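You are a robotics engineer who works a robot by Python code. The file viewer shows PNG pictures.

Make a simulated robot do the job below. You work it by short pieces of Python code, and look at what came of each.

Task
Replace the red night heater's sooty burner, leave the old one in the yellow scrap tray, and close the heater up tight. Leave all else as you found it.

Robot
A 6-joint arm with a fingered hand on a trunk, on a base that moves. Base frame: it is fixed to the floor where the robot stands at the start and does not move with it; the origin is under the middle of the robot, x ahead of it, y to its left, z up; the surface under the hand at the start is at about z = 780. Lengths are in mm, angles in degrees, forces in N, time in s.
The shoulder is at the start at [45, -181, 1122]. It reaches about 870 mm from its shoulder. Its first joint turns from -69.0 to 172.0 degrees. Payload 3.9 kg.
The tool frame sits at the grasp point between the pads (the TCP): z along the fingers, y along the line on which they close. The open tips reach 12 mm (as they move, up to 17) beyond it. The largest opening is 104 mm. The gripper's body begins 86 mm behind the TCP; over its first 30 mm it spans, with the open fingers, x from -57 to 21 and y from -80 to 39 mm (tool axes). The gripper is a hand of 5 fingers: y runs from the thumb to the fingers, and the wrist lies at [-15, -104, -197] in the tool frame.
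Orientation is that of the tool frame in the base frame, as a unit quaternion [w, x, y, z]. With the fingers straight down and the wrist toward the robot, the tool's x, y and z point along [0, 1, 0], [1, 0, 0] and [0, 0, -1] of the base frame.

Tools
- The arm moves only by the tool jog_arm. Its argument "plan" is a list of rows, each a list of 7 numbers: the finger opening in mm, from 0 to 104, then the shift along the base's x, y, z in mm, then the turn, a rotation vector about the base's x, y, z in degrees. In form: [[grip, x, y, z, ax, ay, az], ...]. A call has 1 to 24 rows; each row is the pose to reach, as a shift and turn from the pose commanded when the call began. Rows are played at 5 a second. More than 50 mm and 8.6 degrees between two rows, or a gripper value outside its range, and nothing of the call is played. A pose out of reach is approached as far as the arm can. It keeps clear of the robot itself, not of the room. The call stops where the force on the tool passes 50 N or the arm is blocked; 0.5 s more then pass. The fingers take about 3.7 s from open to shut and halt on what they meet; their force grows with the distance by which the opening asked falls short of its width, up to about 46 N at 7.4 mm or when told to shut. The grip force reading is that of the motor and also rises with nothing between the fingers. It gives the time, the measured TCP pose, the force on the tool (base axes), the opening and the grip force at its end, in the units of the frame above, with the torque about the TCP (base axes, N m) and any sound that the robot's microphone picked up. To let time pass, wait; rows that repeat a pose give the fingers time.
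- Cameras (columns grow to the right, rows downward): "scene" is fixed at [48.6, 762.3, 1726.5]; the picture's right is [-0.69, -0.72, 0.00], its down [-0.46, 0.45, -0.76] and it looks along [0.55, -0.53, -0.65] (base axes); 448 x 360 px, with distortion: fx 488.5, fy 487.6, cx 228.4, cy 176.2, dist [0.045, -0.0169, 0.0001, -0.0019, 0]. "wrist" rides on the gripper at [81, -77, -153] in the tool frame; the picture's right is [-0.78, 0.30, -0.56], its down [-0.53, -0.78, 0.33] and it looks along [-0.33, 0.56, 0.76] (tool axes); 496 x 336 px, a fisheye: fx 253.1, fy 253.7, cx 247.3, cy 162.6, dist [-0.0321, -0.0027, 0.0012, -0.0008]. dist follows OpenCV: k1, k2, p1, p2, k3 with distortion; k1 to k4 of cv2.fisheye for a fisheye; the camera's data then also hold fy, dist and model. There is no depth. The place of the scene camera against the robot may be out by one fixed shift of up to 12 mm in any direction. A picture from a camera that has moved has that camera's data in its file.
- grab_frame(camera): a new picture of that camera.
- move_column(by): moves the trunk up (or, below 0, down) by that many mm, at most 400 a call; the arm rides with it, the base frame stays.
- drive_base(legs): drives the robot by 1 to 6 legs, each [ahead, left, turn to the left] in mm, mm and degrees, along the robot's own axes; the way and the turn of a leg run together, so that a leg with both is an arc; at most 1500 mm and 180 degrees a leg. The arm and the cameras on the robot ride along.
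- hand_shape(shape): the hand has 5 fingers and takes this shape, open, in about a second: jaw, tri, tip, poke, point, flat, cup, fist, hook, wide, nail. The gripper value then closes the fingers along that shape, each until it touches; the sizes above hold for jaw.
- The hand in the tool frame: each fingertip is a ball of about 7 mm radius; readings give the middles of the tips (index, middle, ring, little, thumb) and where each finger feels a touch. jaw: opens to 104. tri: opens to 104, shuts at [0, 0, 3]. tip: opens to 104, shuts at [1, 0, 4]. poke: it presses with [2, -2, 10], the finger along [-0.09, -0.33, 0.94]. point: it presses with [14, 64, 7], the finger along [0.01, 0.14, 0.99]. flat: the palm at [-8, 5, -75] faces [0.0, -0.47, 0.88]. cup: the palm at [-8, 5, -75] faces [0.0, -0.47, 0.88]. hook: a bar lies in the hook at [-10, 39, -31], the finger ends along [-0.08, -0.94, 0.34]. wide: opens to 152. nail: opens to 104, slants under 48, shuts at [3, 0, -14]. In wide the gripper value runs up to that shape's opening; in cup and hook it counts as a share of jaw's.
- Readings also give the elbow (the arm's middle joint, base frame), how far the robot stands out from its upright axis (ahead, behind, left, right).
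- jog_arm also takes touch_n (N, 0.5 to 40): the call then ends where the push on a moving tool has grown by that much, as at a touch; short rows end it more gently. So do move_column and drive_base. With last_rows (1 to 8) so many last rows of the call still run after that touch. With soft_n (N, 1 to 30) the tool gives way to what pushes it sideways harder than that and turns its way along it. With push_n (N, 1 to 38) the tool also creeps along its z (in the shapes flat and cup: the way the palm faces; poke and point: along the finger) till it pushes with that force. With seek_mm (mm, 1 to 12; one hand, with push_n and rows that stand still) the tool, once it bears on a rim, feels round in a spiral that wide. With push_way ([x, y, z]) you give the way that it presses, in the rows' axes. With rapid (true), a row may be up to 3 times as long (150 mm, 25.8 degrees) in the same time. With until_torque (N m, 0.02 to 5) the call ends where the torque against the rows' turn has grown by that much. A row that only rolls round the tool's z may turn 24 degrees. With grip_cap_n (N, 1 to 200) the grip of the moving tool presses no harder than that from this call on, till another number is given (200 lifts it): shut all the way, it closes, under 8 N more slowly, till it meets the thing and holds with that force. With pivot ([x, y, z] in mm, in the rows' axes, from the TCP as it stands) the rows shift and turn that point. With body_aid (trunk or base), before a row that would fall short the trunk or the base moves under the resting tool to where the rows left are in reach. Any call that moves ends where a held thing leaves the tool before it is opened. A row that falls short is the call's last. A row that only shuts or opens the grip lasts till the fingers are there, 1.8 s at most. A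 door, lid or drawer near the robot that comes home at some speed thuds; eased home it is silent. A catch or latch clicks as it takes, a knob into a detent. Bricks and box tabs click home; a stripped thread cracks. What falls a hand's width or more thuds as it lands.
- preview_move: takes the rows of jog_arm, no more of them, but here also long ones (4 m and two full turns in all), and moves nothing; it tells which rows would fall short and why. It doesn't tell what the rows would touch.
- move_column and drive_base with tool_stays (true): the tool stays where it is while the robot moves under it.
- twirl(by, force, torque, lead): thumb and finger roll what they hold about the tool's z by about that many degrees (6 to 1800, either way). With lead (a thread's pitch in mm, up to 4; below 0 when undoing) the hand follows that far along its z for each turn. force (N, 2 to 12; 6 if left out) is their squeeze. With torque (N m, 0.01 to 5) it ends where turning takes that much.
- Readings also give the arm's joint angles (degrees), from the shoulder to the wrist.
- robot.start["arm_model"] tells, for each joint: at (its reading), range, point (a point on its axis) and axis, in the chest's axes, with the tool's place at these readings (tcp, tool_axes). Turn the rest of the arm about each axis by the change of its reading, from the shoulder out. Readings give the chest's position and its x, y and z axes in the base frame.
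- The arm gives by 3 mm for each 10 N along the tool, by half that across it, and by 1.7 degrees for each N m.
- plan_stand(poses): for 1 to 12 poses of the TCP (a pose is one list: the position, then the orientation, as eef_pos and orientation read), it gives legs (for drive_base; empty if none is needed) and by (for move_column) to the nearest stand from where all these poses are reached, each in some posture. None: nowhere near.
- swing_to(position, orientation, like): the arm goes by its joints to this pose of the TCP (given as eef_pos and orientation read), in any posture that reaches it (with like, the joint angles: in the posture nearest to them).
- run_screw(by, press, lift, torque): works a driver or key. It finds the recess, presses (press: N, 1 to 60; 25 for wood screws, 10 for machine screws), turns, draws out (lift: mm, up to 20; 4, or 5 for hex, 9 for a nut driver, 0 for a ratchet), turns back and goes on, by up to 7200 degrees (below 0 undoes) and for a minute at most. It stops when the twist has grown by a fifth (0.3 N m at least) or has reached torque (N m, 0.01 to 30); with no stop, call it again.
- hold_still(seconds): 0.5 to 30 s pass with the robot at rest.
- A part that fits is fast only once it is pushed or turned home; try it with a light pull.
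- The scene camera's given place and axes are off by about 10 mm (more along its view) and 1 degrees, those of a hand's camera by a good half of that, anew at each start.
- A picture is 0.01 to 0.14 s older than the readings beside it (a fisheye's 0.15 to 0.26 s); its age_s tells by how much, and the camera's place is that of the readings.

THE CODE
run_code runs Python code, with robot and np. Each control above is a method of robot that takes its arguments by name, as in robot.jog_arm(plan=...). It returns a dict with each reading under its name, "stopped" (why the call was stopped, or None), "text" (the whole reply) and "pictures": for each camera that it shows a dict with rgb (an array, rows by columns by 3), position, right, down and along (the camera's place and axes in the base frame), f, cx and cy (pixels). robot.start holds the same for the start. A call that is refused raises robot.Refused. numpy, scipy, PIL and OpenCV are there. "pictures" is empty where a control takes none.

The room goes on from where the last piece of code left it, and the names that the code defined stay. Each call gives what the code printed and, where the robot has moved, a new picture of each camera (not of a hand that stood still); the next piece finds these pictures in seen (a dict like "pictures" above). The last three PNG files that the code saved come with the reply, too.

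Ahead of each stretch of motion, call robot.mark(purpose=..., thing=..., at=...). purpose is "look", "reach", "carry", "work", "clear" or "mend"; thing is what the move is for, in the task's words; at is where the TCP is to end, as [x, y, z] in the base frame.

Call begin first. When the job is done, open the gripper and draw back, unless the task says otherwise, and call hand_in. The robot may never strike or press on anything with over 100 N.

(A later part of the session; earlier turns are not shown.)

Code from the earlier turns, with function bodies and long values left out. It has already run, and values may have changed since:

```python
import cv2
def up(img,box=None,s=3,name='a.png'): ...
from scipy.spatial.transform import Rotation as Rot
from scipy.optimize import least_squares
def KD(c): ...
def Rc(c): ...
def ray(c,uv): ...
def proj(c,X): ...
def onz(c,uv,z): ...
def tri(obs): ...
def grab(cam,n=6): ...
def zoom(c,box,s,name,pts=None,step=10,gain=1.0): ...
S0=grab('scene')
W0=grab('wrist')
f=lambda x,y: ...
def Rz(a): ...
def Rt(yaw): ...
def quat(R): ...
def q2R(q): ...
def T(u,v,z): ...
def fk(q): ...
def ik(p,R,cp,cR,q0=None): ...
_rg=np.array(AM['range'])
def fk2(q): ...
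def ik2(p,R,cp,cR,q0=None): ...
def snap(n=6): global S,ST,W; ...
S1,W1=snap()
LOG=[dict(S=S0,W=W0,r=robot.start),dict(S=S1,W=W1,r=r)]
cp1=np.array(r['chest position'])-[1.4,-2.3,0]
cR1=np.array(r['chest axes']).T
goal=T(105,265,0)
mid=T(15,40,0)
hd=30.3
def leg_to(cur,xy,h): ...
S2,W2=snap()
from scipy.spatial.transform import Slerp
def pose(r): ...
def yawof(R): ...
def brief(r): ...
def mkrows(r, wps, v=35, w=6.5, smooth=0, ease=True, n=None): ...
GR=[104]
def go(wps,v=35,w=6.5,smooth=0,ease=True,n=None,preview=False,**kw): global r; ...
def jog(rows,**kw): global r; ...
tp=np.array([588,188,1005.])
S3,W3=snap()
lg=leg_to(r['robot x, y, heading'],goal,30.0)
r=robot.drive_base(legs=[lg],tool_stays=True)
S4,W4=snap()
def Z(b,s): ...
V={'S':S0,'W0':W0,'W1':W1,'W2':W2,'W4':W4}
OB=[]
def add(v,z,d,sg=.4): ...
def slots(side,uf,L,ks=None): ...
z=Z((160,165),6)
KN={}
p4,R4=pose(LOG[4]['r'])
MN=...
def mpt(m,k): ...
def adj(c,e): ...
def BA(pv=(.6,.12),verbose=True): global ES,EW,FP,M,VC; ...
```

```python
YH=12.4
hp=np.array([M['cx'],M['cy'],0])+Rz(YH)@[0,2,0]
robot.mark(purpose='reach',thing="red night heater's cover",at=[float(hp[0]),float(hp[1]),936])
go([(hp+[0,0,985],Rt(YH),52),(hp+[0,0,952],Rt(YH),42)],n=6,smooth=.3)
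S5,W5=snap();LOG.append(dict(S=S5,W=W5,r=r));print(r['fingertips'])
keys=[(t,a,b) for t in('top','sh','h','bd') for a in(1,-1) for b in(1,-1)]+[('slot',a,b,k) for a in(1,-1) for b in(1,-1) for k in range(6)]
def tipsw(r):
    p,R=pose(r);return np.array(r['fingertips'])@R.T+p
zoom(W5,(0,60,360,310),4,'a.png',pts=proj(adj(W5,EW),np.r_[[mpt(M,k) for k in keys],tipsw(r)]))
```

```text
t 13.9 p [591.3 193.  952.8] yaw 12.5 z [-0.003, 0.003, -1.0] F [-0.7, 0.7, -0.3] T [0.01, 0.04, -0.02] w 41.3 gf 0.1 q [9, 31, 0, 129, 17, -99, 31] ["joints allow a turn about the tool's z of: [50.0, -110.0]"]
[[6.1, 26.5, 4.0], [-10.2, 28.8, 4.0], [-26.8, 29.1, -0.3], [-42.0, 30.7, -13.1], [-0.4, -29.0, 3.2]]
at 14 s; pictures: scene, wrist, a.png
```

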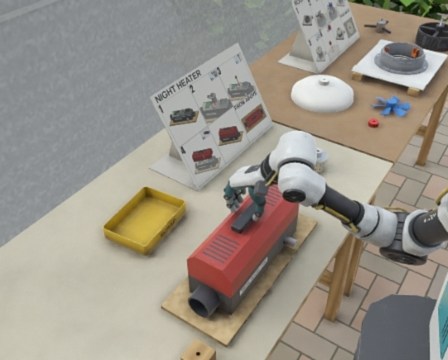

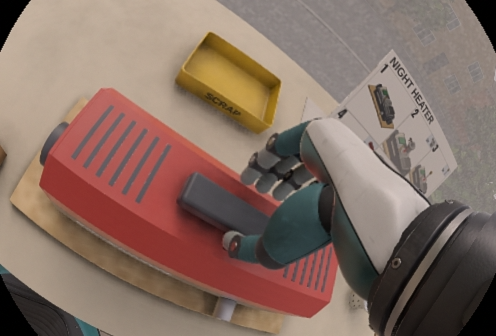

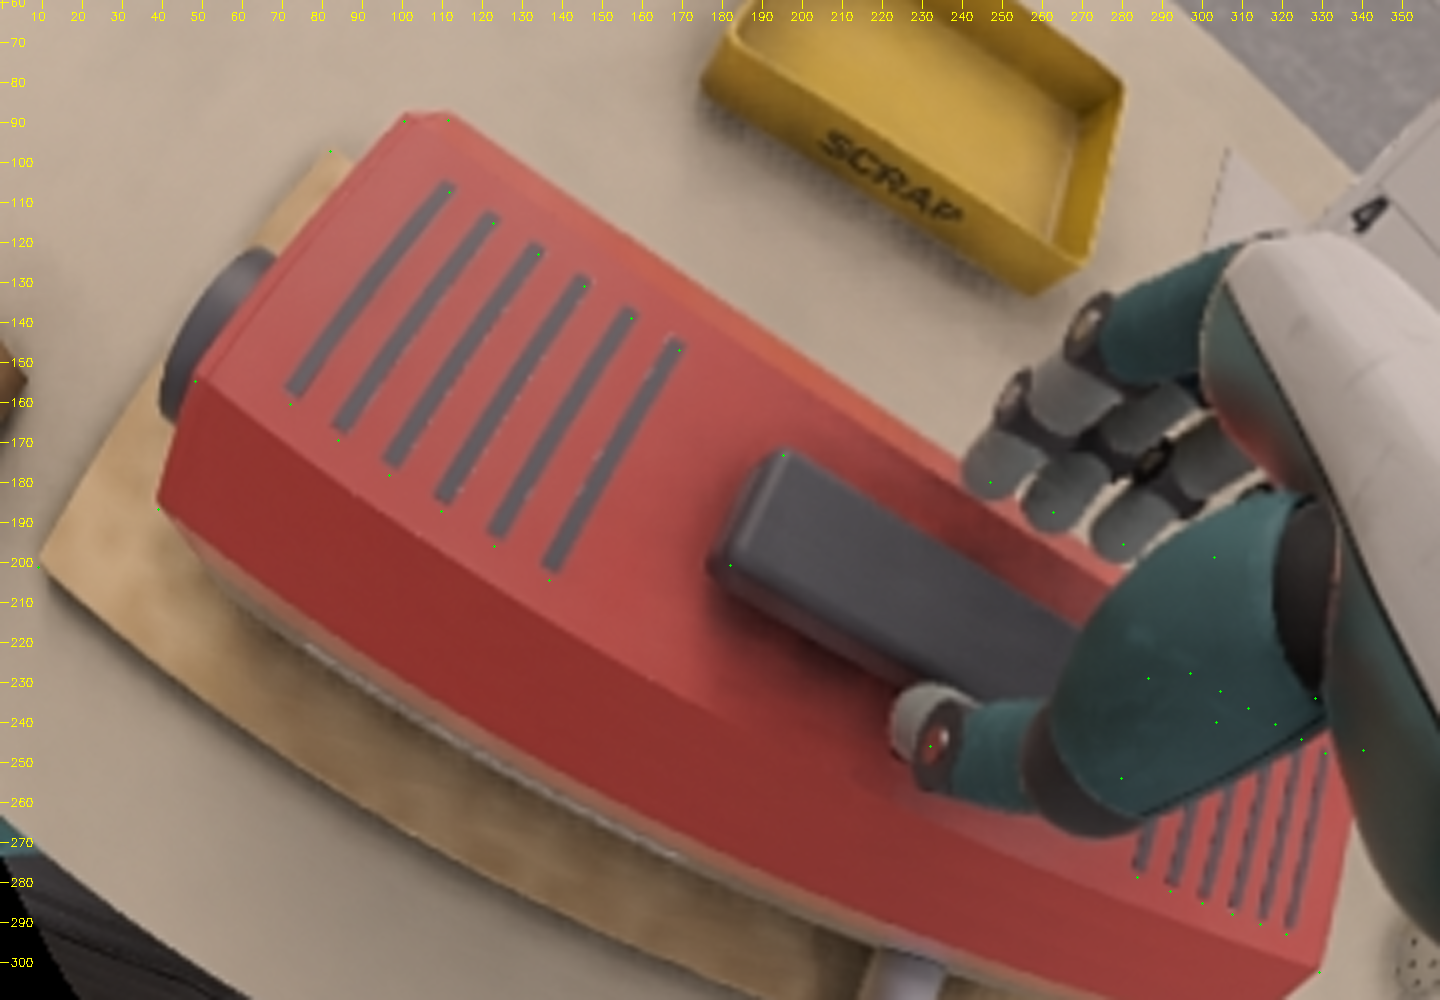

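```python
V['W5']=W5;z=Z((0,60),4)
add('W5',z,{**slots(1,-1,[(291,396),(339,432),(391,467),(443,502),(496,537),(551,571)]),**slots(1,1,[(449,183),(492,214),(538,244),(584,277),(631,309),(679,341)]),**slots(-1,-1,[(1290,928),(1264,919),(1235,909),(1205,898),(1172,885),(1138,872)]),('top',1,-1):(196,375),('top',1,1):(404,113),('sh',1,1):(449,111),('sh',1,-1):(156,503),('top',-1,-1):(1323,967),('bd',1,-1):(38,562),('bd',1,1):(330,146),'blkb':(28,383)})
p5,R5=pose(r)
for i,p in enumerate([(992,468),(1052,503),(1122,533)]):
    KN['tip5%d'%i]=p5+R5@np.array(r['fingertips'][i]);add('W5',z,{'tip5%d'%i:p},2)
BA(pv=(.6,.2))
for l in LOG:
    p,R=pose(l['r']);c=l['W'];print(R.T@(c['position']-p),(R.T@c['along']).round(4).tolist(),(R.T@c['right']).round(4).tolist())
```

```text
rms 0.712328896225416 EW [ 1.8  -0.58 -2.93 -0.29  0.35 -0.09] [0.86 0.82 3.09 0.14 0.13 0.14] ES [-8.4  13.31 -6.2   0.41  0.13  0.04]
W0 [-0.1  -0.09  0.36 -0.08  0.05 -0.02]
W1 [ 0.07 -0.34 -1.05  0.1   0.08  0.03]
W2 [-0.29 -0.09 -1.11  0.04 -0.13 -0.05]
W4 [ 0.56 -0.14  1.09  0.05  0.1  -0.  ]
W5 [-0.15  0.75  0.42 -0.17 -0.06  0.03]
{'cx': (590.5, 2.1), 'cy': (188.6, 1.2), 'yaw': (12.4, 0.1), 'zt': (923.4, 2.7), 'L': (155.1, 0.5), 'wt': (35.9, 0.2), 'wb': (57.8, 0.2), 'zs': (899.2, 2.8), 'zl': (845.2, 3.0), 'ws': (28.1, 0.1), 's0': (135.8, 0.4), 'ds': (12.1, 0.0), 'hl': (48.8, 0.4), 'hw': (12.4, 0.4), 'hz': (940.4, 2.9), 'bl': (220.8, 0.7), 'bw': (90.2, 0.4), 'bz': (783.3, 3.1)}
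{'blk': [459.1, 458.6, 833.5], 'blkb': [488.0, 451.4, 749.4], 'blkc': [488.7, 439.7, 832.8], 'blkd': [440.0, 429.1, 832.9], 'cardL': [1024.1, 127.0, 1039.2], 'cardR': [1102.6, -287.9, 1039.5], 'nb': [705.9, -236.0, 839.8]}
  big W4 ('h', 1, -1) [0.53 0.87]
  big W2 ('slot', -1, 1, 0) [ 1.18 -0.04]
  big W2 ('h', -1, -1) [ 1.07 -0.3 ]
  big W0 ('low', -1, -1) [0.01 1.06]
  big W1 ('top', -1, 1) [-1.    0.69]
  big S ('low', -1, -1) [-0.18 -1.11]
  big W4 tip0 [-1.05 -0.17]
[  81.42  -78.22 -153.57] [-0.3344, 0.5572, 0.76] [-0.7756, 0.2957, -0.5578]
[  81.08  -77.02 -153.11] [-0.3337, 0.555, 0.762] [-0.7763, 0.2968, -0.5561]
[  81.13  -75.76 -152.82] [-0.3339, 0.5538, 0.7627] [-0.7761, 0.2978, -0.5559]
[  82.21  -77.38 -153.16] [-0.3329, 0.5574, 0.7606] [-0.7748, 0.2981, -0.5576]
[  82.35  -77.31 -153.6 ] [-0.3313, 0.5548, 0.7631] [-0.777, 0.2984, -0.5543]
[  83.4   -75.93 -153.15] [-0.3347, 0.5551, 0.7615] [-0.7753, 0.2971, -0.5573]
at 14 s; pictures: none, as the robot has not moved
```

```python
jog([[42,-.5,-1,-k,0,0,0] for k in (4,8,11,13,15,16.5,18,19.5,21,22.5,24)],touch_n=3)
print(tipsw(r)); r_touch=r
```

```text
t 15.5 p [590.5 192.1 940.9] yaw 12.5 z [-0.002, 0.001, -1.0] F [-0.8, 0.1, 1.3] T [-0.01, -0.02, 0.02] w 42.2 gf 0.0 q [8, 31, 0, 128, 16, -97, 31] ['touch: [[10.1, 29.3, 12.2], -, -, -, -]', "joints allow a turn about the tool's z of: [60.0, -110.0]", "stopped in row 6: the force on the tool changed by as much as was asked; the commanded pose now lies on the row's line, as far along as the tool got"]
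[[616.38 203.78 937.37]
 [620.82 188.38 936.85]
 [624.71 172.23 941.12]
 [629.58 157.72 953.9 ]
 [562.27 185.44 937.74]]
at 16 s; pictures: scene, wrist
```

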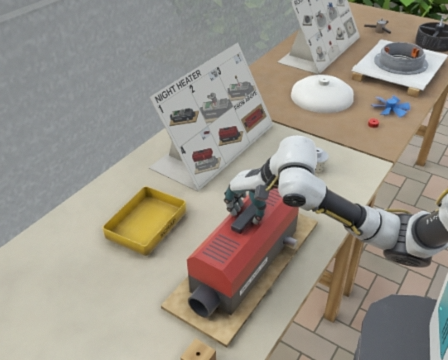

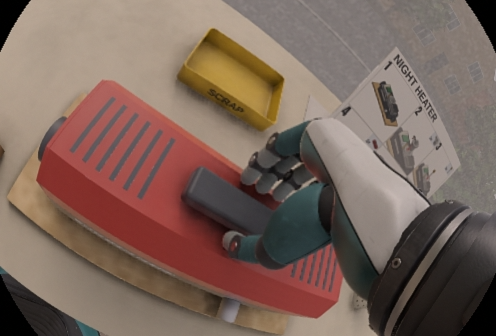

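```python
S6,W6=snap();LOG.append(dict(S=S6,W=W6,r=r))
CON=[lambda m,fp:(m['zt']-928.7)/.7]
def BA(pv=(.6,.15),verbose=True):
    global EW,ES,M,FP,VC
    fk_=sorted({k for v,k,_,_ in OB if isinstance(k,str) and k not in KN})
    fk_=[k for k in fk_ if sum(o[1]==k for o in OB)>1]
    ob=[o for o in OB if not isinstance(o[1],str) or o[1] in fk_ or o[1] in KN]
    wv=[v for v in V if v!='S']
    x0=np.r_[np.zeros(12+6*len(wv)),list(MN.values()),np.ravel([tri([(V[v],uv) for v,k2,uv,_ in OB if k2==k])[0] for k in fk_])]
    def unpack(x):
        C={'S':adj(V['S'],x[6:12])}
        for i,v in enumerate(wv):C[v]=adj(V[v],x[:6]+x[12+6*i:18+6*i])
        n=12+6*len(wv);m=dict(zip(MN,x[n:n+len(MN)]));fp=dict(zip(fk_,x[n+len(MN):].reshape(-1,3)));return C,m,{**fp,**KN}
    byv={v:[o for o in ob if o[0]==v] for v in V}
    def res(x):
        C,m,fp=unpack(x);o=[]
        for v,L in byv.items():
            if L:o.append(((proj(C[v],[fp[k] if isinstance(k,str) else mpt(m,k) for _,k,_,_ in L])-[a[2] for a in L])/np.array([a[3] for a in L])[:,None]).ravel())
        return np.r_[np.concatenate(o),x[:3]/4,x[3:6]/.5,x[6:9]/10,x[9:12]/.8,(x[12:12+6*len(wv)].reshape(-1,6)/np.repeat(pv,3)).ravel(),np.hstack([c(m,fp) for c in CON])]
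    s=least_squares(res,x0,loss='soft_l1',f_scale=2,x_scale='jac');VC,M,FP=unpack(s.x);EW=s.x[:6];ES=s.x[6:12]
    sd=np.sqrt(np.diag(np.linalg.inv(s.jac.T@s.jac)))
    print('rms',np.sqrt(np.mean(s.fun**2)),'EW',EW,sd[:6],'ES',ES)
    if verbose:
        for i,v in enumerate(wv):print(v,s.x[12+6*i:18+6*i])
        n=12+6*len(wv);print({k:(round(float(v),1),round(float(sd[n+i]),1)) for i,(k,v) in enumerate(M.items())});print({k:FP[k].round(1).tolist() for k in fk_})
        for v,k,uv,sg in ob:
            e=proj(VC[v],FP[k] if isinstance(k,str) else mpt(M,k))-uv
            if np.linalg.norm(e)>1.2:print('  big',v,k,e)
BA()
```

```text
rms 0.7220194579612461 EW [ 1.59 -1.1  -8.33 -0.22  0.32 -0.15] [0.87 0.79 1.13 0.12 0.11 0.12] ES [-6.14 12.24 -8.03  0.41  0.08 -0.02]
W0 [-0.11 -0.08  0.23 -0.07  0.03 -0.01]
W1 [ 0.02 -0.36 -0.94  0.08  0.05  0.02]
W2 [-0.52 -0.39 -0.91  0.08 -0.13 -0.03]
W4 [ 0.7  -0.02  1.17  0.03  0.1  -0.01]
W5 [-0.    1.07  0.28 -0.16 -0.03  0.02]
{'cx': (587.1, 1.0), 'cy': (190.2, 0.8), 'yaw': (12.5, 0.1), 'zt': (928.4, 0.7), 'L': (154.5, 0.4), 'wt': (35.7, 0.2), 'wb': (57.6, 0.2), 'zs': (904.3, 0.8), 'zl': (850.4, 1.1), 'ws': (28.0, 0.1), 's0': (135.4, 0.3), 'ds': (12.0, 0.0), 'hl': (48.7, 0.4), 'hw': (12.3, 0.4), 'hz': (945.3, 1.2), 'bl': (220.0, 0.6), 'bw': (89.8, 0.3), 'bz': (788.9, 1.1)}
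{'blk': [455.6, 459.1, 839.0], 'blkb': [484.5, 454.2, 750.7], 'blkc': [485.2, 440.3, 838.3], 'blkd': [436.7, 429.7, 838.3], 'cardL': [1019.1, 129.5, 1043.7], 'cardR': [1098.0, -283.7, 1043.9], 'nb': [702.7, -232.7, 845.1]}
  big W1 ('top', -1, 1) [-1.01  0.7 ]
at 16 s; pictures: none, as the robot has not moved
```

```python
d=Rz(YH)@[-3.2,0,0]+[0,0,.8]
jog([[36,*d,0,0,0],[28,*d,0,0,0],[0,*d,0,0,0]]);print(r['fingertips'])
S7,W7=snap();LOG.append(dict(S=S7,W=W7,r=r));r_cov=r
p,R=pose(r)
for tgt,y in [(T(735,370,875),35),(T(730,385,875),40)]:
    go([(p+[0,0,95],R,0),(tgt+[0,0,150],Rt(YH+y),0),(tgt,Rt(YH+y),0)],v=45,preview=True)
```

```text
t 16.8 p [584.3 191.1 941. ] yaw 12.6 z [-0.002, 0.004, -1.0] F [-1.2, -0.8, 2.7] T [0.03, -0.02, 0.05] w 25.6 gf 26.3 q [6, 31, 0, 130, 17, -97, 32] ['touch: [[6.4, 15.3, 2.6], [-11.2, 15.7, 3.4], [-27.9, 14.9, 0.2], -, [-0.3, -12.2, 1.7]]', "joints allow a turn about the tool's z of: [60.0, -110.0]", 'stopped in row 2: the held thing left the tool; the commanded pose is now the measured one']
[[5.5, 19.7, 3.7], [-10.7, 19.7, 3.9], [-27.9, 20.0, 0.0], [-42.8, 19.8, -11.9], [0.5, -17.3, 2.5]]
16 would fall short: row 5, 6 (row 5: joint 5 at its end (1 is at the shoulder); short by 30.0 mm and 3.0 degrees; another posture of the arm reaches the last pose; with body_aid the robot looks for a place from which the rows are in reach)
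fingertips at the last pose, as now bent (base frame): [[648.0, 537.0, 871.0], [661.0, 525.0, 871.0], [673.0, 514.0, 874.0], [684.0, 504.0, 886.0], [627.0, 506.0, 872.0]]
16 would fall short: row 5, 6 (row 5: joint 5 at its end (1 is at the shoulder); short by 31.0 mm and 3.0 degrees; another posture of the arm reaches the last pose; with body_aid the robot looks for a place from which the rows are in reach)
fingertips at the last pose, as now bent (base frame): [[639.0, 551.0, 871.0], [652.0, 541.0, 871.0], [666.0, 530.0, 874.0], [677.0, 521.0, 886.0], [620.0, 519.0, 872.0]]
at 17 s; pictures: scene, wrist
```

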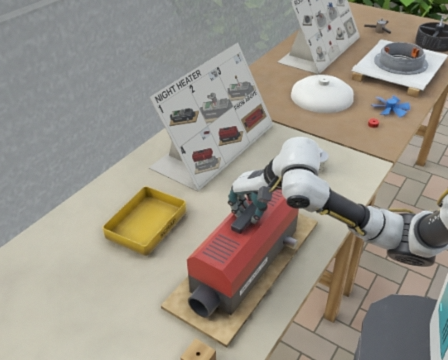

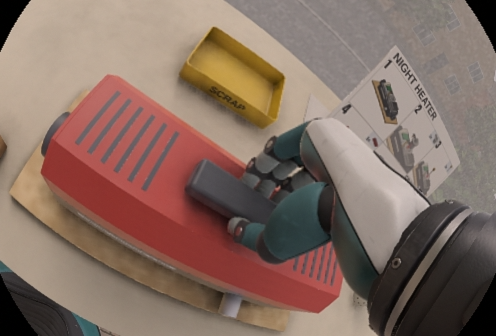

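```python
d=Rz(YH)@[1.0,0,0]
jog([[0,*d,0,0,0]]);print(r['fingertips'])
S7,W7=snap();LOG.append(dict(S=S7,W=W7,r=r));r_cov=r
p,R=pose(r)
robot.mark(purpose='work',thing="red night heater's cover",at=(p+[0,0,25]).tolist())
jog([[0,0,0,k,0,0,0] for k in (2,4,6,8,10,13,16,20,25)]);print(r['fingertips'])
```

```text
t 17.5 p [585.  191.5 940.3] yaw 12.7 z [-0.005, 0.004, -1.0] F [-2.5, -1.6, 2.1] T [0.01, 0.01, 0.12] w 20.7 gf 46.1 q [7, 31, 0, 129, 17, -97, 32] ['touch: [[4.3, 15.4, 2.7], [-12.1, 14.4, 2.8], [-26.9, 15.0, 0.0], -, [-0.8, -12.9, 1.5]]', "joints allow a turn about the tool's z of: [60.0, -110.0]"]
[[5.2, 17.9, 2.5], [-12.1, 19.0, 2.7], [-28.1, 19.7, -0.4], [-42.8, 17.2, -12.0], [-0.5, -18.1, 2.1]]
t 19.7 p [586.  192.3 965.2] yaw 12.5 z [-0.004, 0.001, -1.0] F [0.2, 0.5, -1.9] T [0.01, -0.03, -0.02] w 18.6 gf 46.4 q [10, 32, 0, 131, 19, -101, 33] ['touch: [[5.0, 16.4, 4.6], [-10.4, 13.8, 2.9], [-27.0, 12.3, 0.5], -, [1.9, -12.8, 2.6]]', "joints allow a turn about the tool's z of: [50.0, -110.0]", 'heard: pop']
[[4.4, 20.4, 4.3], [-12.1, 19.0, 2.7], [-28.5, 16.8, -0.1], [-42.8, 17.2, -12.0], [1.8, -17.2, 1.6]]
at 20 s; pictures: scene, wrist
```

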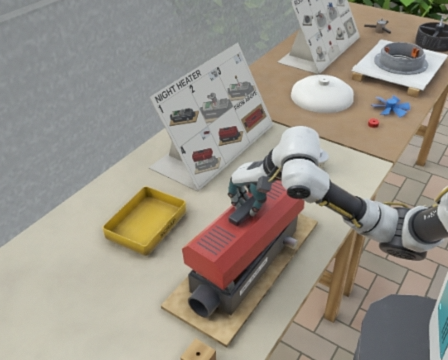

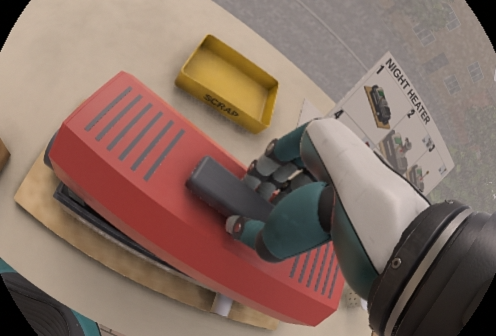

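```python
from scipy.ndimage import map_coordinates,gaussian_filter
S8,W8=snap();LOG.append(dict(S=S8,W=W8,r=r))
def redness(c):
    a=c['rgb'].astype(float);return gaussian_filter(a[...,0]-a[...,1],.5)
def cover_segs(m,cam_local):
    # segments (A,B,inside point offset) in the cover frame (origin: top centre)
    S_=[];L,wt,wb=m['L'],m['wt'],m['wb'];zs=m['zs']-m['zt'];zl=m['zl']-m['zt']
    for sv in(1,-1):
        for k in range(6):
            v=sv*(m['s0']-k*m['ds']);w=m['ws']
            for e in(1,-1):
                S_.append(([-w+3,v+2*e,.3],[w-3,v+2*e,.3],[0,e,0],6,'s'))
                S_.append(([e*w,v-.3,.3],[e*w,v+.3,.3],[e,0,0],2,'s'))
    prof=[(-wb,zl),(-wb,zs),(-wt,0),(wt,0),(wb,zs),(wb,zl)];n=6
    Vx=[np.array([u,s*L,zz]) for s in(1,-1) for u,zz in prof]
    F=[list(range(6)),list(range(6,12))]+[[i,(i+1)%6,(i+1)%6+6,i+6] for i in range(6)];c0=np.mean(Vx,0);E={}
    for fc in F:
        pc=np.mean([Vx[i] for i in fc],0);nn=np.cross(Vx[fc[1]]-Vx[fc[0]],Vx[fc[2]]-Vx[fc[1]]);nn*=np.sign(nn@(pc-c0))
        if nn@(cam_local-pc)>0:
            for a,b in zip(fc,fc[1:]+fc[:1]):E.setdefault((min(a,b),max(a,b)),[]).append(pc)
    for (a,b),l in E.items():
        if len(l)==1:
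            A,B=Vx[a],Vx[b];d=l[0]-(A+B)/2;S_.append((A+(B-A)*.06,B-(B-A)*.06,d/np.linalg.norm(d),max(4,int(np.linalg.norm(A-B)/5)),'o'))
    return S_
HM=np.zeros((336,496),np.uint8);cv2.fillPoly(HM,[np.array([(218,212),(240,208),(235,165),(275,122),(330,112),(496,190),(496,336),(360,336),(335,255),(275,272),(220,258)])],1)
def fit_cover(cams,p0,R0_,rng=(6,4,2.5,2,1.5)):
    p,R=np.array(p0,float),R0_.copy();imgs=[redness(c) for c in cams]
    for rg in rng:
        data=[]
        for c,im in zip(cams,imgs):
            X=[];N=[];U=[]
            for A,B,d,n,ty in cover_segs(M,R.T@(c['position']-p)):
                if ty=='s' and (c['model']!='fisheye' or rg>4):continue
                A=np.array(A);B=np.array(B);Pm=A+(B-A)*np.linspace(0,1,n)[:,None];tn=(B-A)/np.linalg.norm(B-A)
                u=proj(c,Pm@R.T+p);t=proj(c,(Pm+tn)@R.T+p)-u;i_=proj(c,(Pm+d)@R.T+p)-u
                nn=np.c_[-t[:,1],t[:,0]];nn/=np.linalg.norm(nn,axis=1)[:,None];nn*=np.sign((nn*i_).sum(1))[:,None]
                ss=np.arange(-rg,rg+.01,.1)
                for j in range(n):
                    if not(3<u[j,0]<im.shape[1]-4 and 3<u[j,1]<im.shape[0]-4):continue
                    if c['model']=='fisheye' and HM[int(u[j,1]),int(u[j,0])]:continue
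                    q=u[j]+ss[:,None]*nn[j]
                    g=map_coordinates(im,(q+.7*nn[j])[:,::-1].T,order=1)-map_coordinates(im,(q-.7*nn[j])[:,::-1].T,order=1);k=g.argmax()
                    if g[k]>10 and 0<k<len(ss)-1:
                        w=np.clip(g-.7*g[k],0,None)*(abs(ss-ss[k])<1.2);X.append(Pm[j]);N.append(nn[j]);U.append(w@q/w.sum())
            data.append((c,np.array(X),np.array(N),np.array(U)))
        def res(x):
            R2=Rot.from_rotvec(x[3:]/100).as_matrix()@R
            return np.concatenate([((proj(c,X@R2.T+p+x[:3])-U)*N).sum(1) for c,X,N,U in data if len(X)])
        s=least_squares(res,np.zeros(6),loss='soft_l1',f_scale=.4);p=p+s.x[:3];R=Rot.from_rotvec(s.x[3:]/100).as_matrix()@R
    print('cover',p,'ypr',Rot.from_matrix(R).as_euler('ZYX',degrees=True),'n',len(s.fun),'med',np.median(abs(s.fun)).round(2))
    return p,R,data
c0=np.array([M['cx'],M['cy'],M['zt']])
CH=[]
for w in (W2,W3,W4,W5,W6,W7): CH.append(fit_cover([adj(w,EW)],c0,Rz(12.5))[:2])
CHS=fit_cover([adj(S0,ES)],c0,Rz(12.5))[:2]
pc,Rcv,D=fit_cover([adj(W8,EW)],c0+[0,0,24],Rz(6.5))
fit_cover([adj(S8,ES)],pc,Rcv)
zoom(W8,(0,50,370,336),4,'a.png',pts=D[0][3])
```

```text
cover [587.79 189.22 928.07] ypr [12.36 -0.04  0.02] n 307 med 0.15
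cover [585.84 192.58 928.41] ypr [12.34 -2.49 -0.93] n 279 med 0.33
cover [585.43 191.13 929.13] ypr [12.46 -0.01  0.18] n 265 med 0.11
cover [588.48 191.94 928.05] ypr [12.28 -2.41 -0.78] n 264 med 0.23
cover [588.91 190.18 928.56] ypr [12.22 -3.06 -0.78] n 241 med 0.2
cover [587.4  191.07 928.23] ypr [12.44  0.11  0.15] n 269 med 0.12
cover [590.05 187.98 926.07] ypr [12.45  0.47  0.05] n 191 med 0.06
cover [589.43 192.29 952.11] ypr [ 6.05  0.97 -1.88] n 293 med 0.14
cover [591.95 189.06 948.74] ypr [ 6.26  1.39 -2.2 ] n 138 med 0.13
at 20 s; pictures: a.png
```

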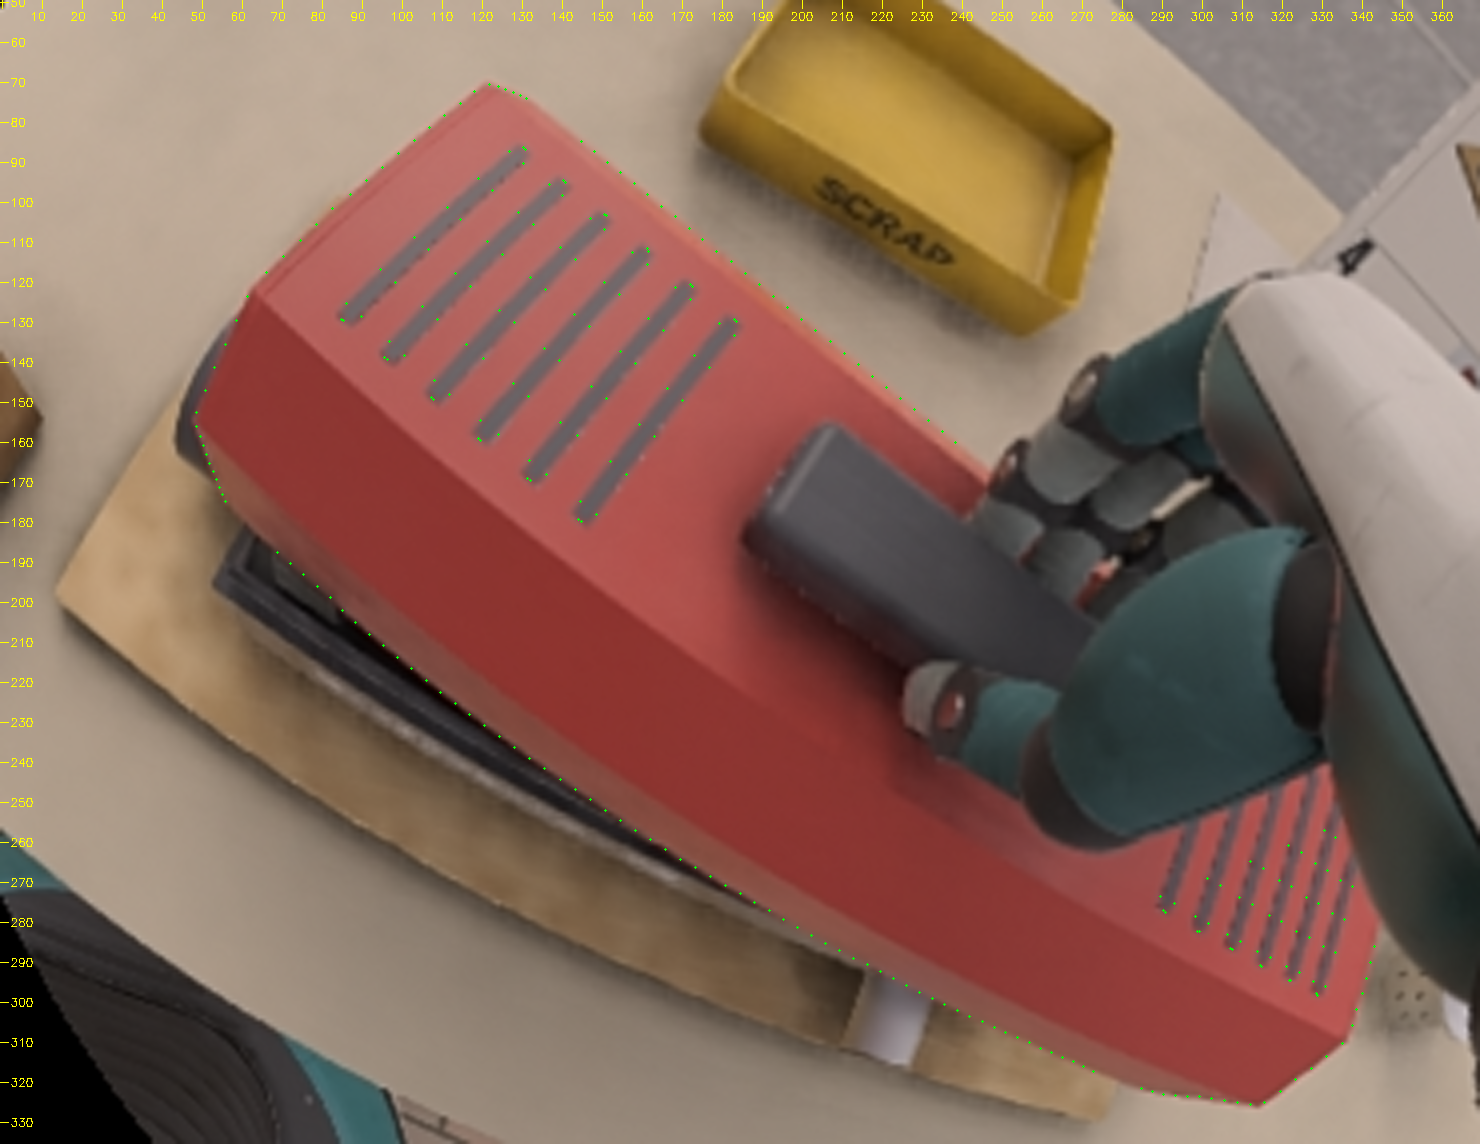

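```python
p,R=pose(r)
Rrel=R.T@Rcv;prel=R.T@(pc-p);print(prel)
def hand_for(pobj,Robj):
    Rh=Robj@Rrel.T;return np.array(pobj,float)-Rh@prel,Rh
park=T(738,388,858);Rp=Rz(12.4+34)
wp1=[(*hand_for(c0+[0,0,40],Rz(12.4)),0),(*hand_for(c0+[0,0,88],Rz(12.4)),0)]
wp2=[(*hand_for(T(735,110,1016),Rz(16)),0),(*hand_for(T(750,330,985),Rz(42)),0),(*hand_for(park+[0,0,70],Rp),0),(*hand_for(park+[0,0,14],Rp),0)]
go(wp1+wp2,v=42,smooth=.8,preview=True)
robot.mark(purpose='carry',thing="red night heater's cover",at=hand_for(park,Rp)[0].tolist())
go(wp1,v=14,w=3.5,smooth=.5)
```

```text
[-0.78  3.4  13.08]
17 every row is in reach
fingertips at the last pose, as now bent (base frame): [[644.0, 551.0, 881.0], [656.0, 541.0, 881.0], [668.0, 529.0, 884.0], [680.0, 520.0, 895.0], [623.0, 520.0, 882.0]]
t 22.1 p [ 582.2  188.6 1029.1] yaw 18.8 z [0.002, 0.033, -0.999] F [0.5, -0.3, -3.3] T [0.04, 0.01, 0.01] w 18.7 gf 46.1 q [10, 56, 0, 136, 42, -94, 46] ['touch: [[5.0, 15.8, 3.4], [-10.2, 14.5, 3.5], [-27.4, 14.6, 0.0], -, [1.2, -13.2, 2.6]]', "joints allow a turn about the tool's z of: [10.0, 0.0]"]
at 22 s; pictures: scene, wrist
```

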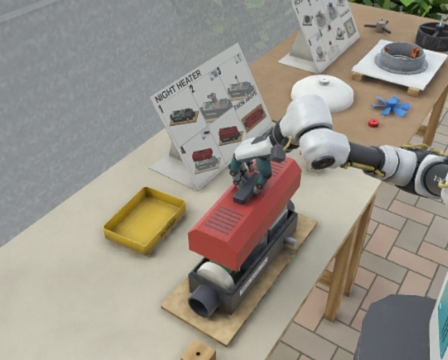

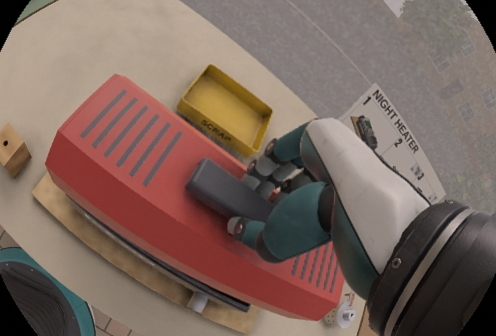

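```python
S9,W9=snap();LOG.append(dict(S=S9,W=W9,r=r))
p,R=pose(r);pc,Rcv,D=fit_cover([adj(W9,EW)],p+R@prel,R@Rrel,rng=(4,2.5,2,1.5))
Rrel=R.T@Rcv;prel=R.T@(pc-p);print(prel)
wp2=[(*hand_for(T(735,110,1016),Rz(16)),0),(*hand_for(T(750,330,985),Rz(42)),0),(*hand_for(park+[0,0,70],Rp),0),(*hand_for(park+[0,0,10],Rp),0)]
go(wp2,v=36,smooth=.9)
robot.mark(purpose='carry',thing="red night heater's cover",at=hand_for(park,Rp)[0].tolist())
jog([[0,0,0,-k,0,0,0] for k in (3,6,8,10,12,14,16,18)],touch_n=4)
S10,W10=snap();LOG.append(dict(S=S10,W=W10,r=r))
p,R=pose(r);pc,Rcv,D=fit_cover([adj(W10,EW)],p+R@prel,R@Rrel,rng=(4,2.5,2,1.5))
zoom(S10,(175,175,320,325),7,'a.png')
```

```text
cover [ 585.87  188.14 1017.32] ypr [15.26  0.44  0.37] n 278 med 0.16
[-1.98  3.18 11.77]
t 26.7 p [634.9 535.7 878.2] yaw 50.0 z [-0.009, 0.035, -0.999] F [0.1, 0.3, -2.8] T [0.0, 0.01, -0.02] w 19.3 gf 46.0 q [41, -15, 0, 72, -1, -74, -14] ['touch: [[4.6, 15.0, 3.0], [-12.3, 14.5, 3.4], [-27.4, 15.1, 0.5], -, [-0.9, -12.1, 2.3]]', "joints allow a turn about the tool's z of: [0.0, -60.0]"]
t 28.9 p [635.8 536.7 866.4] yaw 50.0 z [-0.011, 0.034, -0.999] F [1.1, 0.5, 0.2] T [-0.09, 0.05, -0.02] w 19.3 gf 46.5 q [40, -15, 0, 70, -1, -72, -14] ['touch: [[4.7, 15.0, 3.5], [-12.1, 15.5, 2.9], [-28.3, 14.4, 0.4], -, [0.9, -13.4, 1.6]]', "joints allow a turn about the tool's z of: [0.0, -60.0]", "stopped in row 8: the force on the tool changed by as much as was asked; the commanded pose now lies on the row's line, as far along as the tool got"]
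cover [641.42 537.27 853.42] ypr [46.89 -0.58 -0.27] n 161 med 0.43
at 29 s; pictures: scene, wrist, a.png
```

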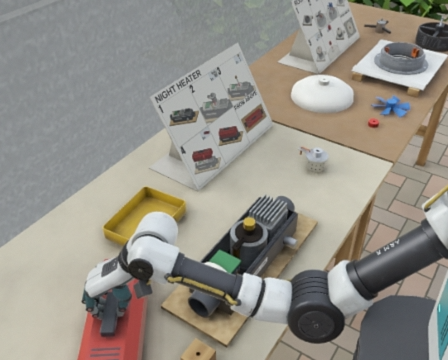

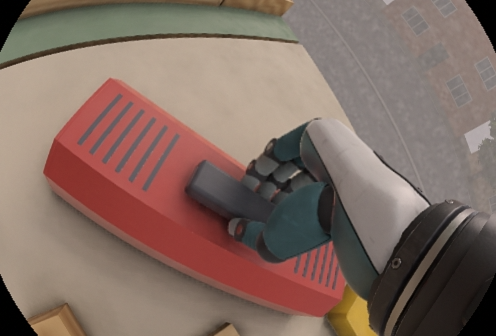

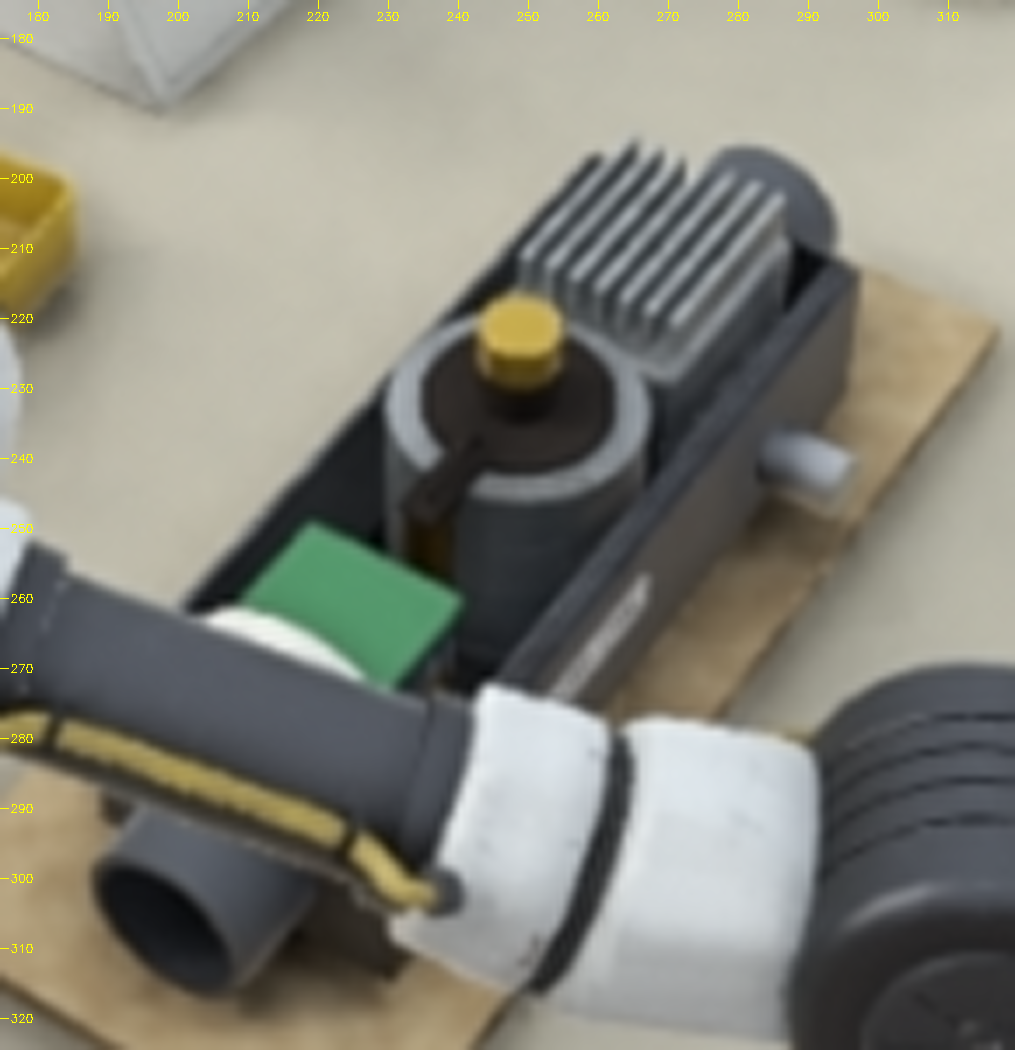

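```python
Sa=adj(S10,ES)
def onu(c,uv,u=0):
    n=Rz(12.45)[:,0];d=ray(c,uv);return c['position']+d*((c0-c['position'])@n+u)/(d@n)
def H(X): return Rz(-12.45)@(np.array(X)-[c0[0],c0[1],0])
def Hi(u,v,z): return Rz(12.45)@np.array([u,v,z],float)+[c0[0],c0[1],0]
z=Z((175,175),7)
for n,p in [('plug top',(520,323)),('flange',(518,403)),('chamber',(518,403)),('pipe end',(425,505)),('pcb',(388,561))]:
    X=onu(Sa,z(*p));print(n,X,H(X))
pc,Rcv,D=fit_cover([adj(W10,EW)],pc+[0,0,2],Rcv,rng=(5,4,3,2.5,2,1.5))
zoom(W10,(0,50,370,336),4,'a.png',pts=D[0][3])
def chest(r): return np.array(r['chest position']),np.array(r['chest axes']).T
blk=FP['blk']
for y in (55,70,80,90,100,110):
    print(y,[ (lambda o:(o[0].round().tolist(),round(o[1])))(ik2(np.r_[blk[:2],zz],Rt(y),*chest(r))) for zz in (850,920)])
    go([(np.r_[blk[:2],920],Rt(y),0),(np.r_[blk[:2],850],Rt(y),0)],v=70,w=20,preview=True)
```

```text
plug top [588.94 181.79 916.93] [  0.    -8.64 916.93]
flange [589.11 181.02 878.04] [  0.    -9.42 878.04]
chamber [589.11 181.02 878.04] [  0.    -9.42 878.04]
pipe end [576.6  237.68 880.54] [  0.    48.6  880.54]
pcb [571.87 259.12 873.96] [  0.    70.55 873.96]
cover [627.91 543.77 848.14] ypr [48.34 -7.02 -8.62] n 143 med 0.21
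55 [([9.0, -23.0, 0.0, 113.0, -15.0, -85.0, -35.0], -93), ([17.0, -23.0, 0.0, 119.0, -22.0, -98.0, -37.0], -129)]
5 would fall short: row 1, 2, 3, 4, 5 (row 1: the arm would meet the robot's body; short by 29.0 mm and 1.0 degrees; no clear posture reaches the last pose from here; it does with the base 71.0 mm ahead and 71.0 to the left; it does with the tool turned by [-3.0, 15.0, 0.0] degrees about the base axes; with body_aid the robot looks for a place from which the rows are in reach)
fingertips at the last pose, as now bent (base frame): [[462.0, 475.0, 847.0], [476.0, 466.0, 847.0], [489.0, 457.0, 850.0], [500.0, 446.0, 863.0], [446.0, 443.0, 848.0]]
70 [([12.0, -23.0, 0.0, 112.0, -3.0, -93.0, -44.0], -38), ([19.0, -23.0, 0.0, 117.0, -7.0, -105.0, -43.0], -68)]
5 would fall short: row 1, 2, 3, 4, 5 (row 1: the arm would meet the robot's body; short by 27.0 mm and 3.0 degrees; another posture of the arm reaches the last pose; with body_aid the robot looks for a place from which the rows are in reach)
fingertips at the last pose, as now bent (base frame): [[457.0, 477.0, 847.0], [473.0, 471.0, 847.0], [488.0, 465.0, 850.0], [501.0, 458.0, 863.0], [449.0, 441.0, 848.0]]
80 [([14.0, -23.0, 0.0, 110.0, 5.0, -98.0, -49.0], -4), ([20.0, -23.0, 0.0, 116.0, 1.0, -109.0, -47.0], -31)]
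5 would fall short: row 1, 2, 3, 4, 5 (row 1: the arm would meet the robot's body; short by 24.0 mm and 4.0 degrees; another posture of the arm reaches the last pose; with body_aid the robot looks for a place from which the rows are in reach)
fingertips at the last pose, as now bent (base frame): [[454.0, 477.0, 847.0], [470.0, 474.0, 847.0], [486.0, 471.0, 850.0], [500.0, 466.0, 863.0], [452.0, 440.0, 848.0]]
90 [([16.0, -20.0, 0.0, 108.0, 12.0, -103.0, -54.0], 3), ([22.0, -23.0, 0.0, 114.0, 10.0, -114.0, -51.0], 0)]
5 would fall short: row 1, 2, 3, 4, 5 (row 1: the arm would meet the robot's body; short by 19.0 mm and 4.0 degrees; another posture of the arm reaches the last pose; with body_aid the robot looks for a place from which the rows are in reach)
fingertips at the last pose, as now bent (base frame): [[450.0, 476.0, 847.0], [467.0, 476.0, 847.0], [483.0, 476.0, 850.0], [498.0, 474.0, 863.0], [455.0, 440.0, 848.0]]
100 [([19.0, -18.0, 0.0, 106.0, 18.0, -107.0, -60.0], 5), ([25.0, -20.0, 0.0, 112.0, 17.0, -115.0, -55.0], -16)]
5 would fall short: row 1, 2, 3, 4, 5 (row 1: the arm would meet the robot's body; short by 10.0 mm and 3.0 degrees; another posture of the arm reaches the last pose; with body_aid the robot looks for a place from which the rows are in reach)
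fingertips at the last pose, as now bent (base frame): [[447.0, 475.0, 847.0], [464.0, 478.0, 847.0], [480.0, 481.0, 850.0], [495.0, 481.0, 863.0], [458.0, 440.0, 848.0]]
110 [([22.0, -16.0, 0.0, 103.0, 23.0, -112.0, -66.0], 3), ([27.0, -17.0, 0.0, 109.0, 24.0, -115.0, -59.0], -37)]
5 would fall short: row 2, 3, 4, 5 (row 2: the arm would meet the robot's body; short by 51.0 mm and 15.0 degrees; another posture of the arm reaches the last pose; with body_aid the robot looks for a place from which the rows are in reach)
fingertips at the last pose, as now bent (base frame): [[444.0, 473.0, 847.0], [460.0, 479.0, 847.0], [475.0, 484.0, 850.0], [490.0, 488.0, 863.0], [461.0, 441.0, 848.0]]
at 29 s; pictures: scene, wrist, a.png
```

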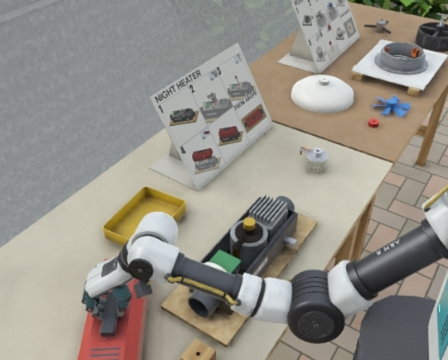

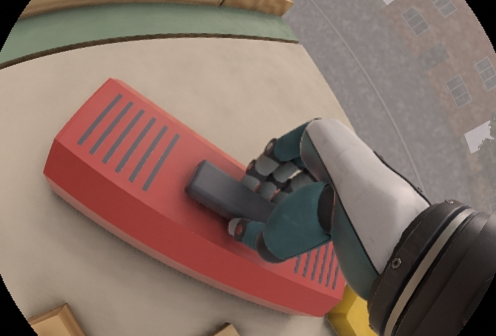

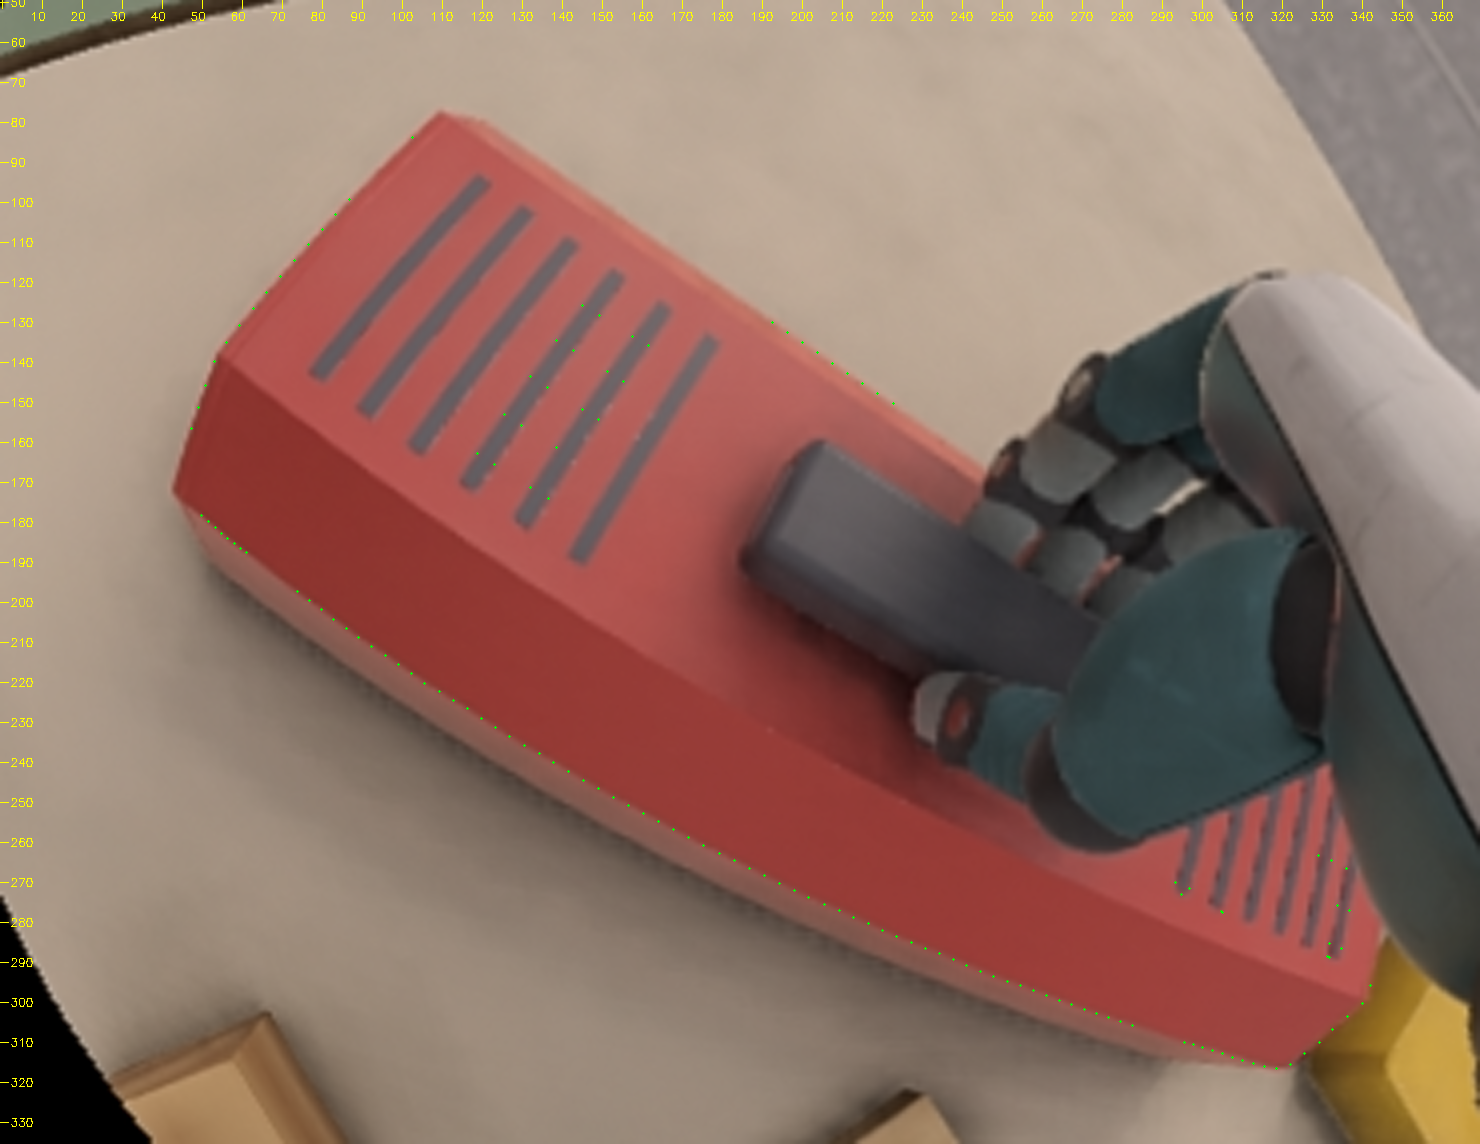

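```python
def pnp_cover(c,d,z,p0,R_):
    m=dict(M);m.update(cx=0,cy=0,yaw=0);X=np.array([mpt(m,k)-[0,0,M['zt']] for k in d]);U=np.array([z(*p) for p in d.values()])
    s=least_squares(lambda x:(proj(c,X@(Rot.from_rotvec(x[3:]/100).as_matrix()@R_).T+p0+x[:3])-U).ravel(),np.zeros(6))
    return p0+s.x[:3],Rot.from_rotvec(s.x[3:]/100).as_matrix()@R_
a,b=pnp_cover(adj(W10,EW),{('slot',1,1,0):(483,178),('slot',1,-1,0):(317,378),('slot',1,1,5):(711,338),('slot',1,-1,5):(577,562),('top',1,1):(441,110),('sh',1,-1):(172,492),('slot',-1,-1,0):(1335,958),('slot',-1,-1,5):(1182,894),('sh',-1,-1):(1288,1069)},Z((0,50),4),park,Rp)
pc,Rcv,D=fit_cover([adj(W10,EW)],a,b,rng=(2,1.5,1.5));PARK=(pc,Rcv);r_park=r
_rg[1,0]=-16
plug=Hi(0,-9,0)
groups={'A':[(c0+[0,0,12],16)],'A2':[(c0+[0,0,95],16)],'C':[(plug+[0,0,990],y) for y in(12,40,60)],'E':[(plug+[0,0,890],y) for y in (12,35)],'D':[(np.r_[blk[:2],850],y) for y in(60,75,90)],'D2':[(np.r_[blk[:2],920],y) for y in(60,75,90)],'F':[(T(893,110,855),y) for y in (12,20)],'G':[(np.array([702.7,-232.7,840]),-55)],'Bl':[(np.array([636,537,870.]),50)]}
out=[]
for bu in (60,80,100,120):
  for bv in (200,230,262,290,320,350,380):
    for hd in (20,25,30,35,40,45,50):
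        cp=T(bu,bv,0)+Rz(hd)@cp1;cR=Rz(hd)@cR1
        ms={g:max(ik2(x[0],Rt(x[1]),cp,cR,[15,30,0,110,15,-90,20])[1] for x in L) for g,L in groups.items()}
        out.append((min(ms.values()),min(v for g,v in ms.items() if g!='G'),bu,bv,hd,{g:round(v) for g,v in ms.items()}))
for k in (0,1):
    out.sort(key=lambda x:-x[k])
    for o in out[:6]:print(o[2:])
    print()
for o in sorted(out,key=lambda o:o[4]):
    if o[2]==100 and o[3]==262:print(o[2:])
```

```text
cover [639.28 535.03 853.2 ] ypr [48.55  0.1  -0.17] n 279 med 0.13
(100, 290, 30, {'A': 15, 'A2': -3, 'C': -1, 'E': 22, 'D': 2, 'D2': -3, 'F': -3, 'G': 21, 'Bl': 4})
(80, 230, 35, {'A': 16, 'A2': 11, 'C': 13, 'E': 21, 'D': 1, 'D2': -10, 'F': -11, 'G': 6, 'Bl': 5})
(60, 200, 40, {'A': 17, 'A2': 12, 'C': 14, 'E': 22, 'D': 5, 'D2': 4, 'F': -19, 'G': -2, 'Bl': 9})
(100, 320, 25, {'A': 20, 'A2': 15, 'C': 28, 'E': 27, 'D': 1, 'D2': -13, 'F': -21, 'G': 5, 'Bl': 2})
(80, 262, 35, {'A': 15, 'A2': -16, 'C': -10, 'E': 22, 'D': 6, 'D2': 3, 'F': -10, 'G': -23, 'Bl': 8})
(80, 262, 30, {'A': 20, 'A2': 10, 'C': 24, 'E': 25, 'D': -3, 'D2': -21, 'F': -23, 'G': 21, 'Bl': 3})

(80, 200, 40, {'A': 13, 'A2': 7, 'C': 9, 'E': 19, 'D': 3, 'D2': 1, 'F': 5, 'G': -71, 'Bl': 8})
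(100, 290, 30, {'A': 15, 'A2': -3, 'C': -1, 'E': 22, 'D': 2, 'D2': -3, 'F': -3, 'G': 21, 'Bl': 4})
(80, 230, 35, {'A': 16, 'A2': 11, 'C': 13, 'E': 21, 'D': 1, 'D2': -10, 'F': -11, 'G': 6, 'Bl': 5})
(80, 262, 35, {'A': 15, 'A2': -16, 'C': -10, 'E': 22, 'D': 6, 'D2': 3, 'F': -10, 'G': -23, 'Bl': 8})
(60, 200, 40, {'A': 17, 'A2': 12, 'C': 14, 'E': 22, 'D': 5, 'D2': 4, 'F': -19, 'G': -2, 'Bl': 9})
(120, 380, 20, {'A': 22, 'A2': 17, 'C': 33, 'E': 30, 'D': 5, 'D2': -11, 'F': -20, 'G': -62, 'Bl': 2})

(100, 262, 20, {'A': 15, 'A2': 1, 'C': 15, 'E': 27, 'D': -149, 'D2': -175, 'F': -37, 'G': 19, 'Bl': -107})
(100, 262, 25, {'A': 17, 'A2': 2, 'C': 23, 'E': 25, 'D': -88, 'D2': -111, 'F': -19, 'G': 22, 'Bl': -44})
(100, 262, 30, {'A': 16, 'A2': 11, 'C': 12, 'E': 21, 'D': -28, 'D2': -48, 'F': -3, 'G': -25, 'Bl': 1})
(100, 262, 35, {'A': -4, 'A2': -41, 'C': -39, 'E': 17, 'D': 4, 'D2': 1, 'F': 11, 'G': 28, 'Bl': 7})
(100, 262, 40, {'A': -74, 'A2': -82, 'C': -87, 'E': -55, 'D': 11, 'D2': 3, 'F': 17, 'G': -68, 'Bl': 12})
(100, 262, 45, {'A': -137, 'A2': -133, 'C': -136, 'E': -151, 'D': 18, 'D2': 8, 'F': 21, 'G': -354, 'Bl': 19})
(100, 262, 50, {'A': -171, 'A2': -163, 'C': -173, 'E': -150, 'D': 19, 'D2': 12, 'F': 25, 'G': -512, 'Bl': 26})
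at 29 s; pictures: none, as the robot has not moved
```

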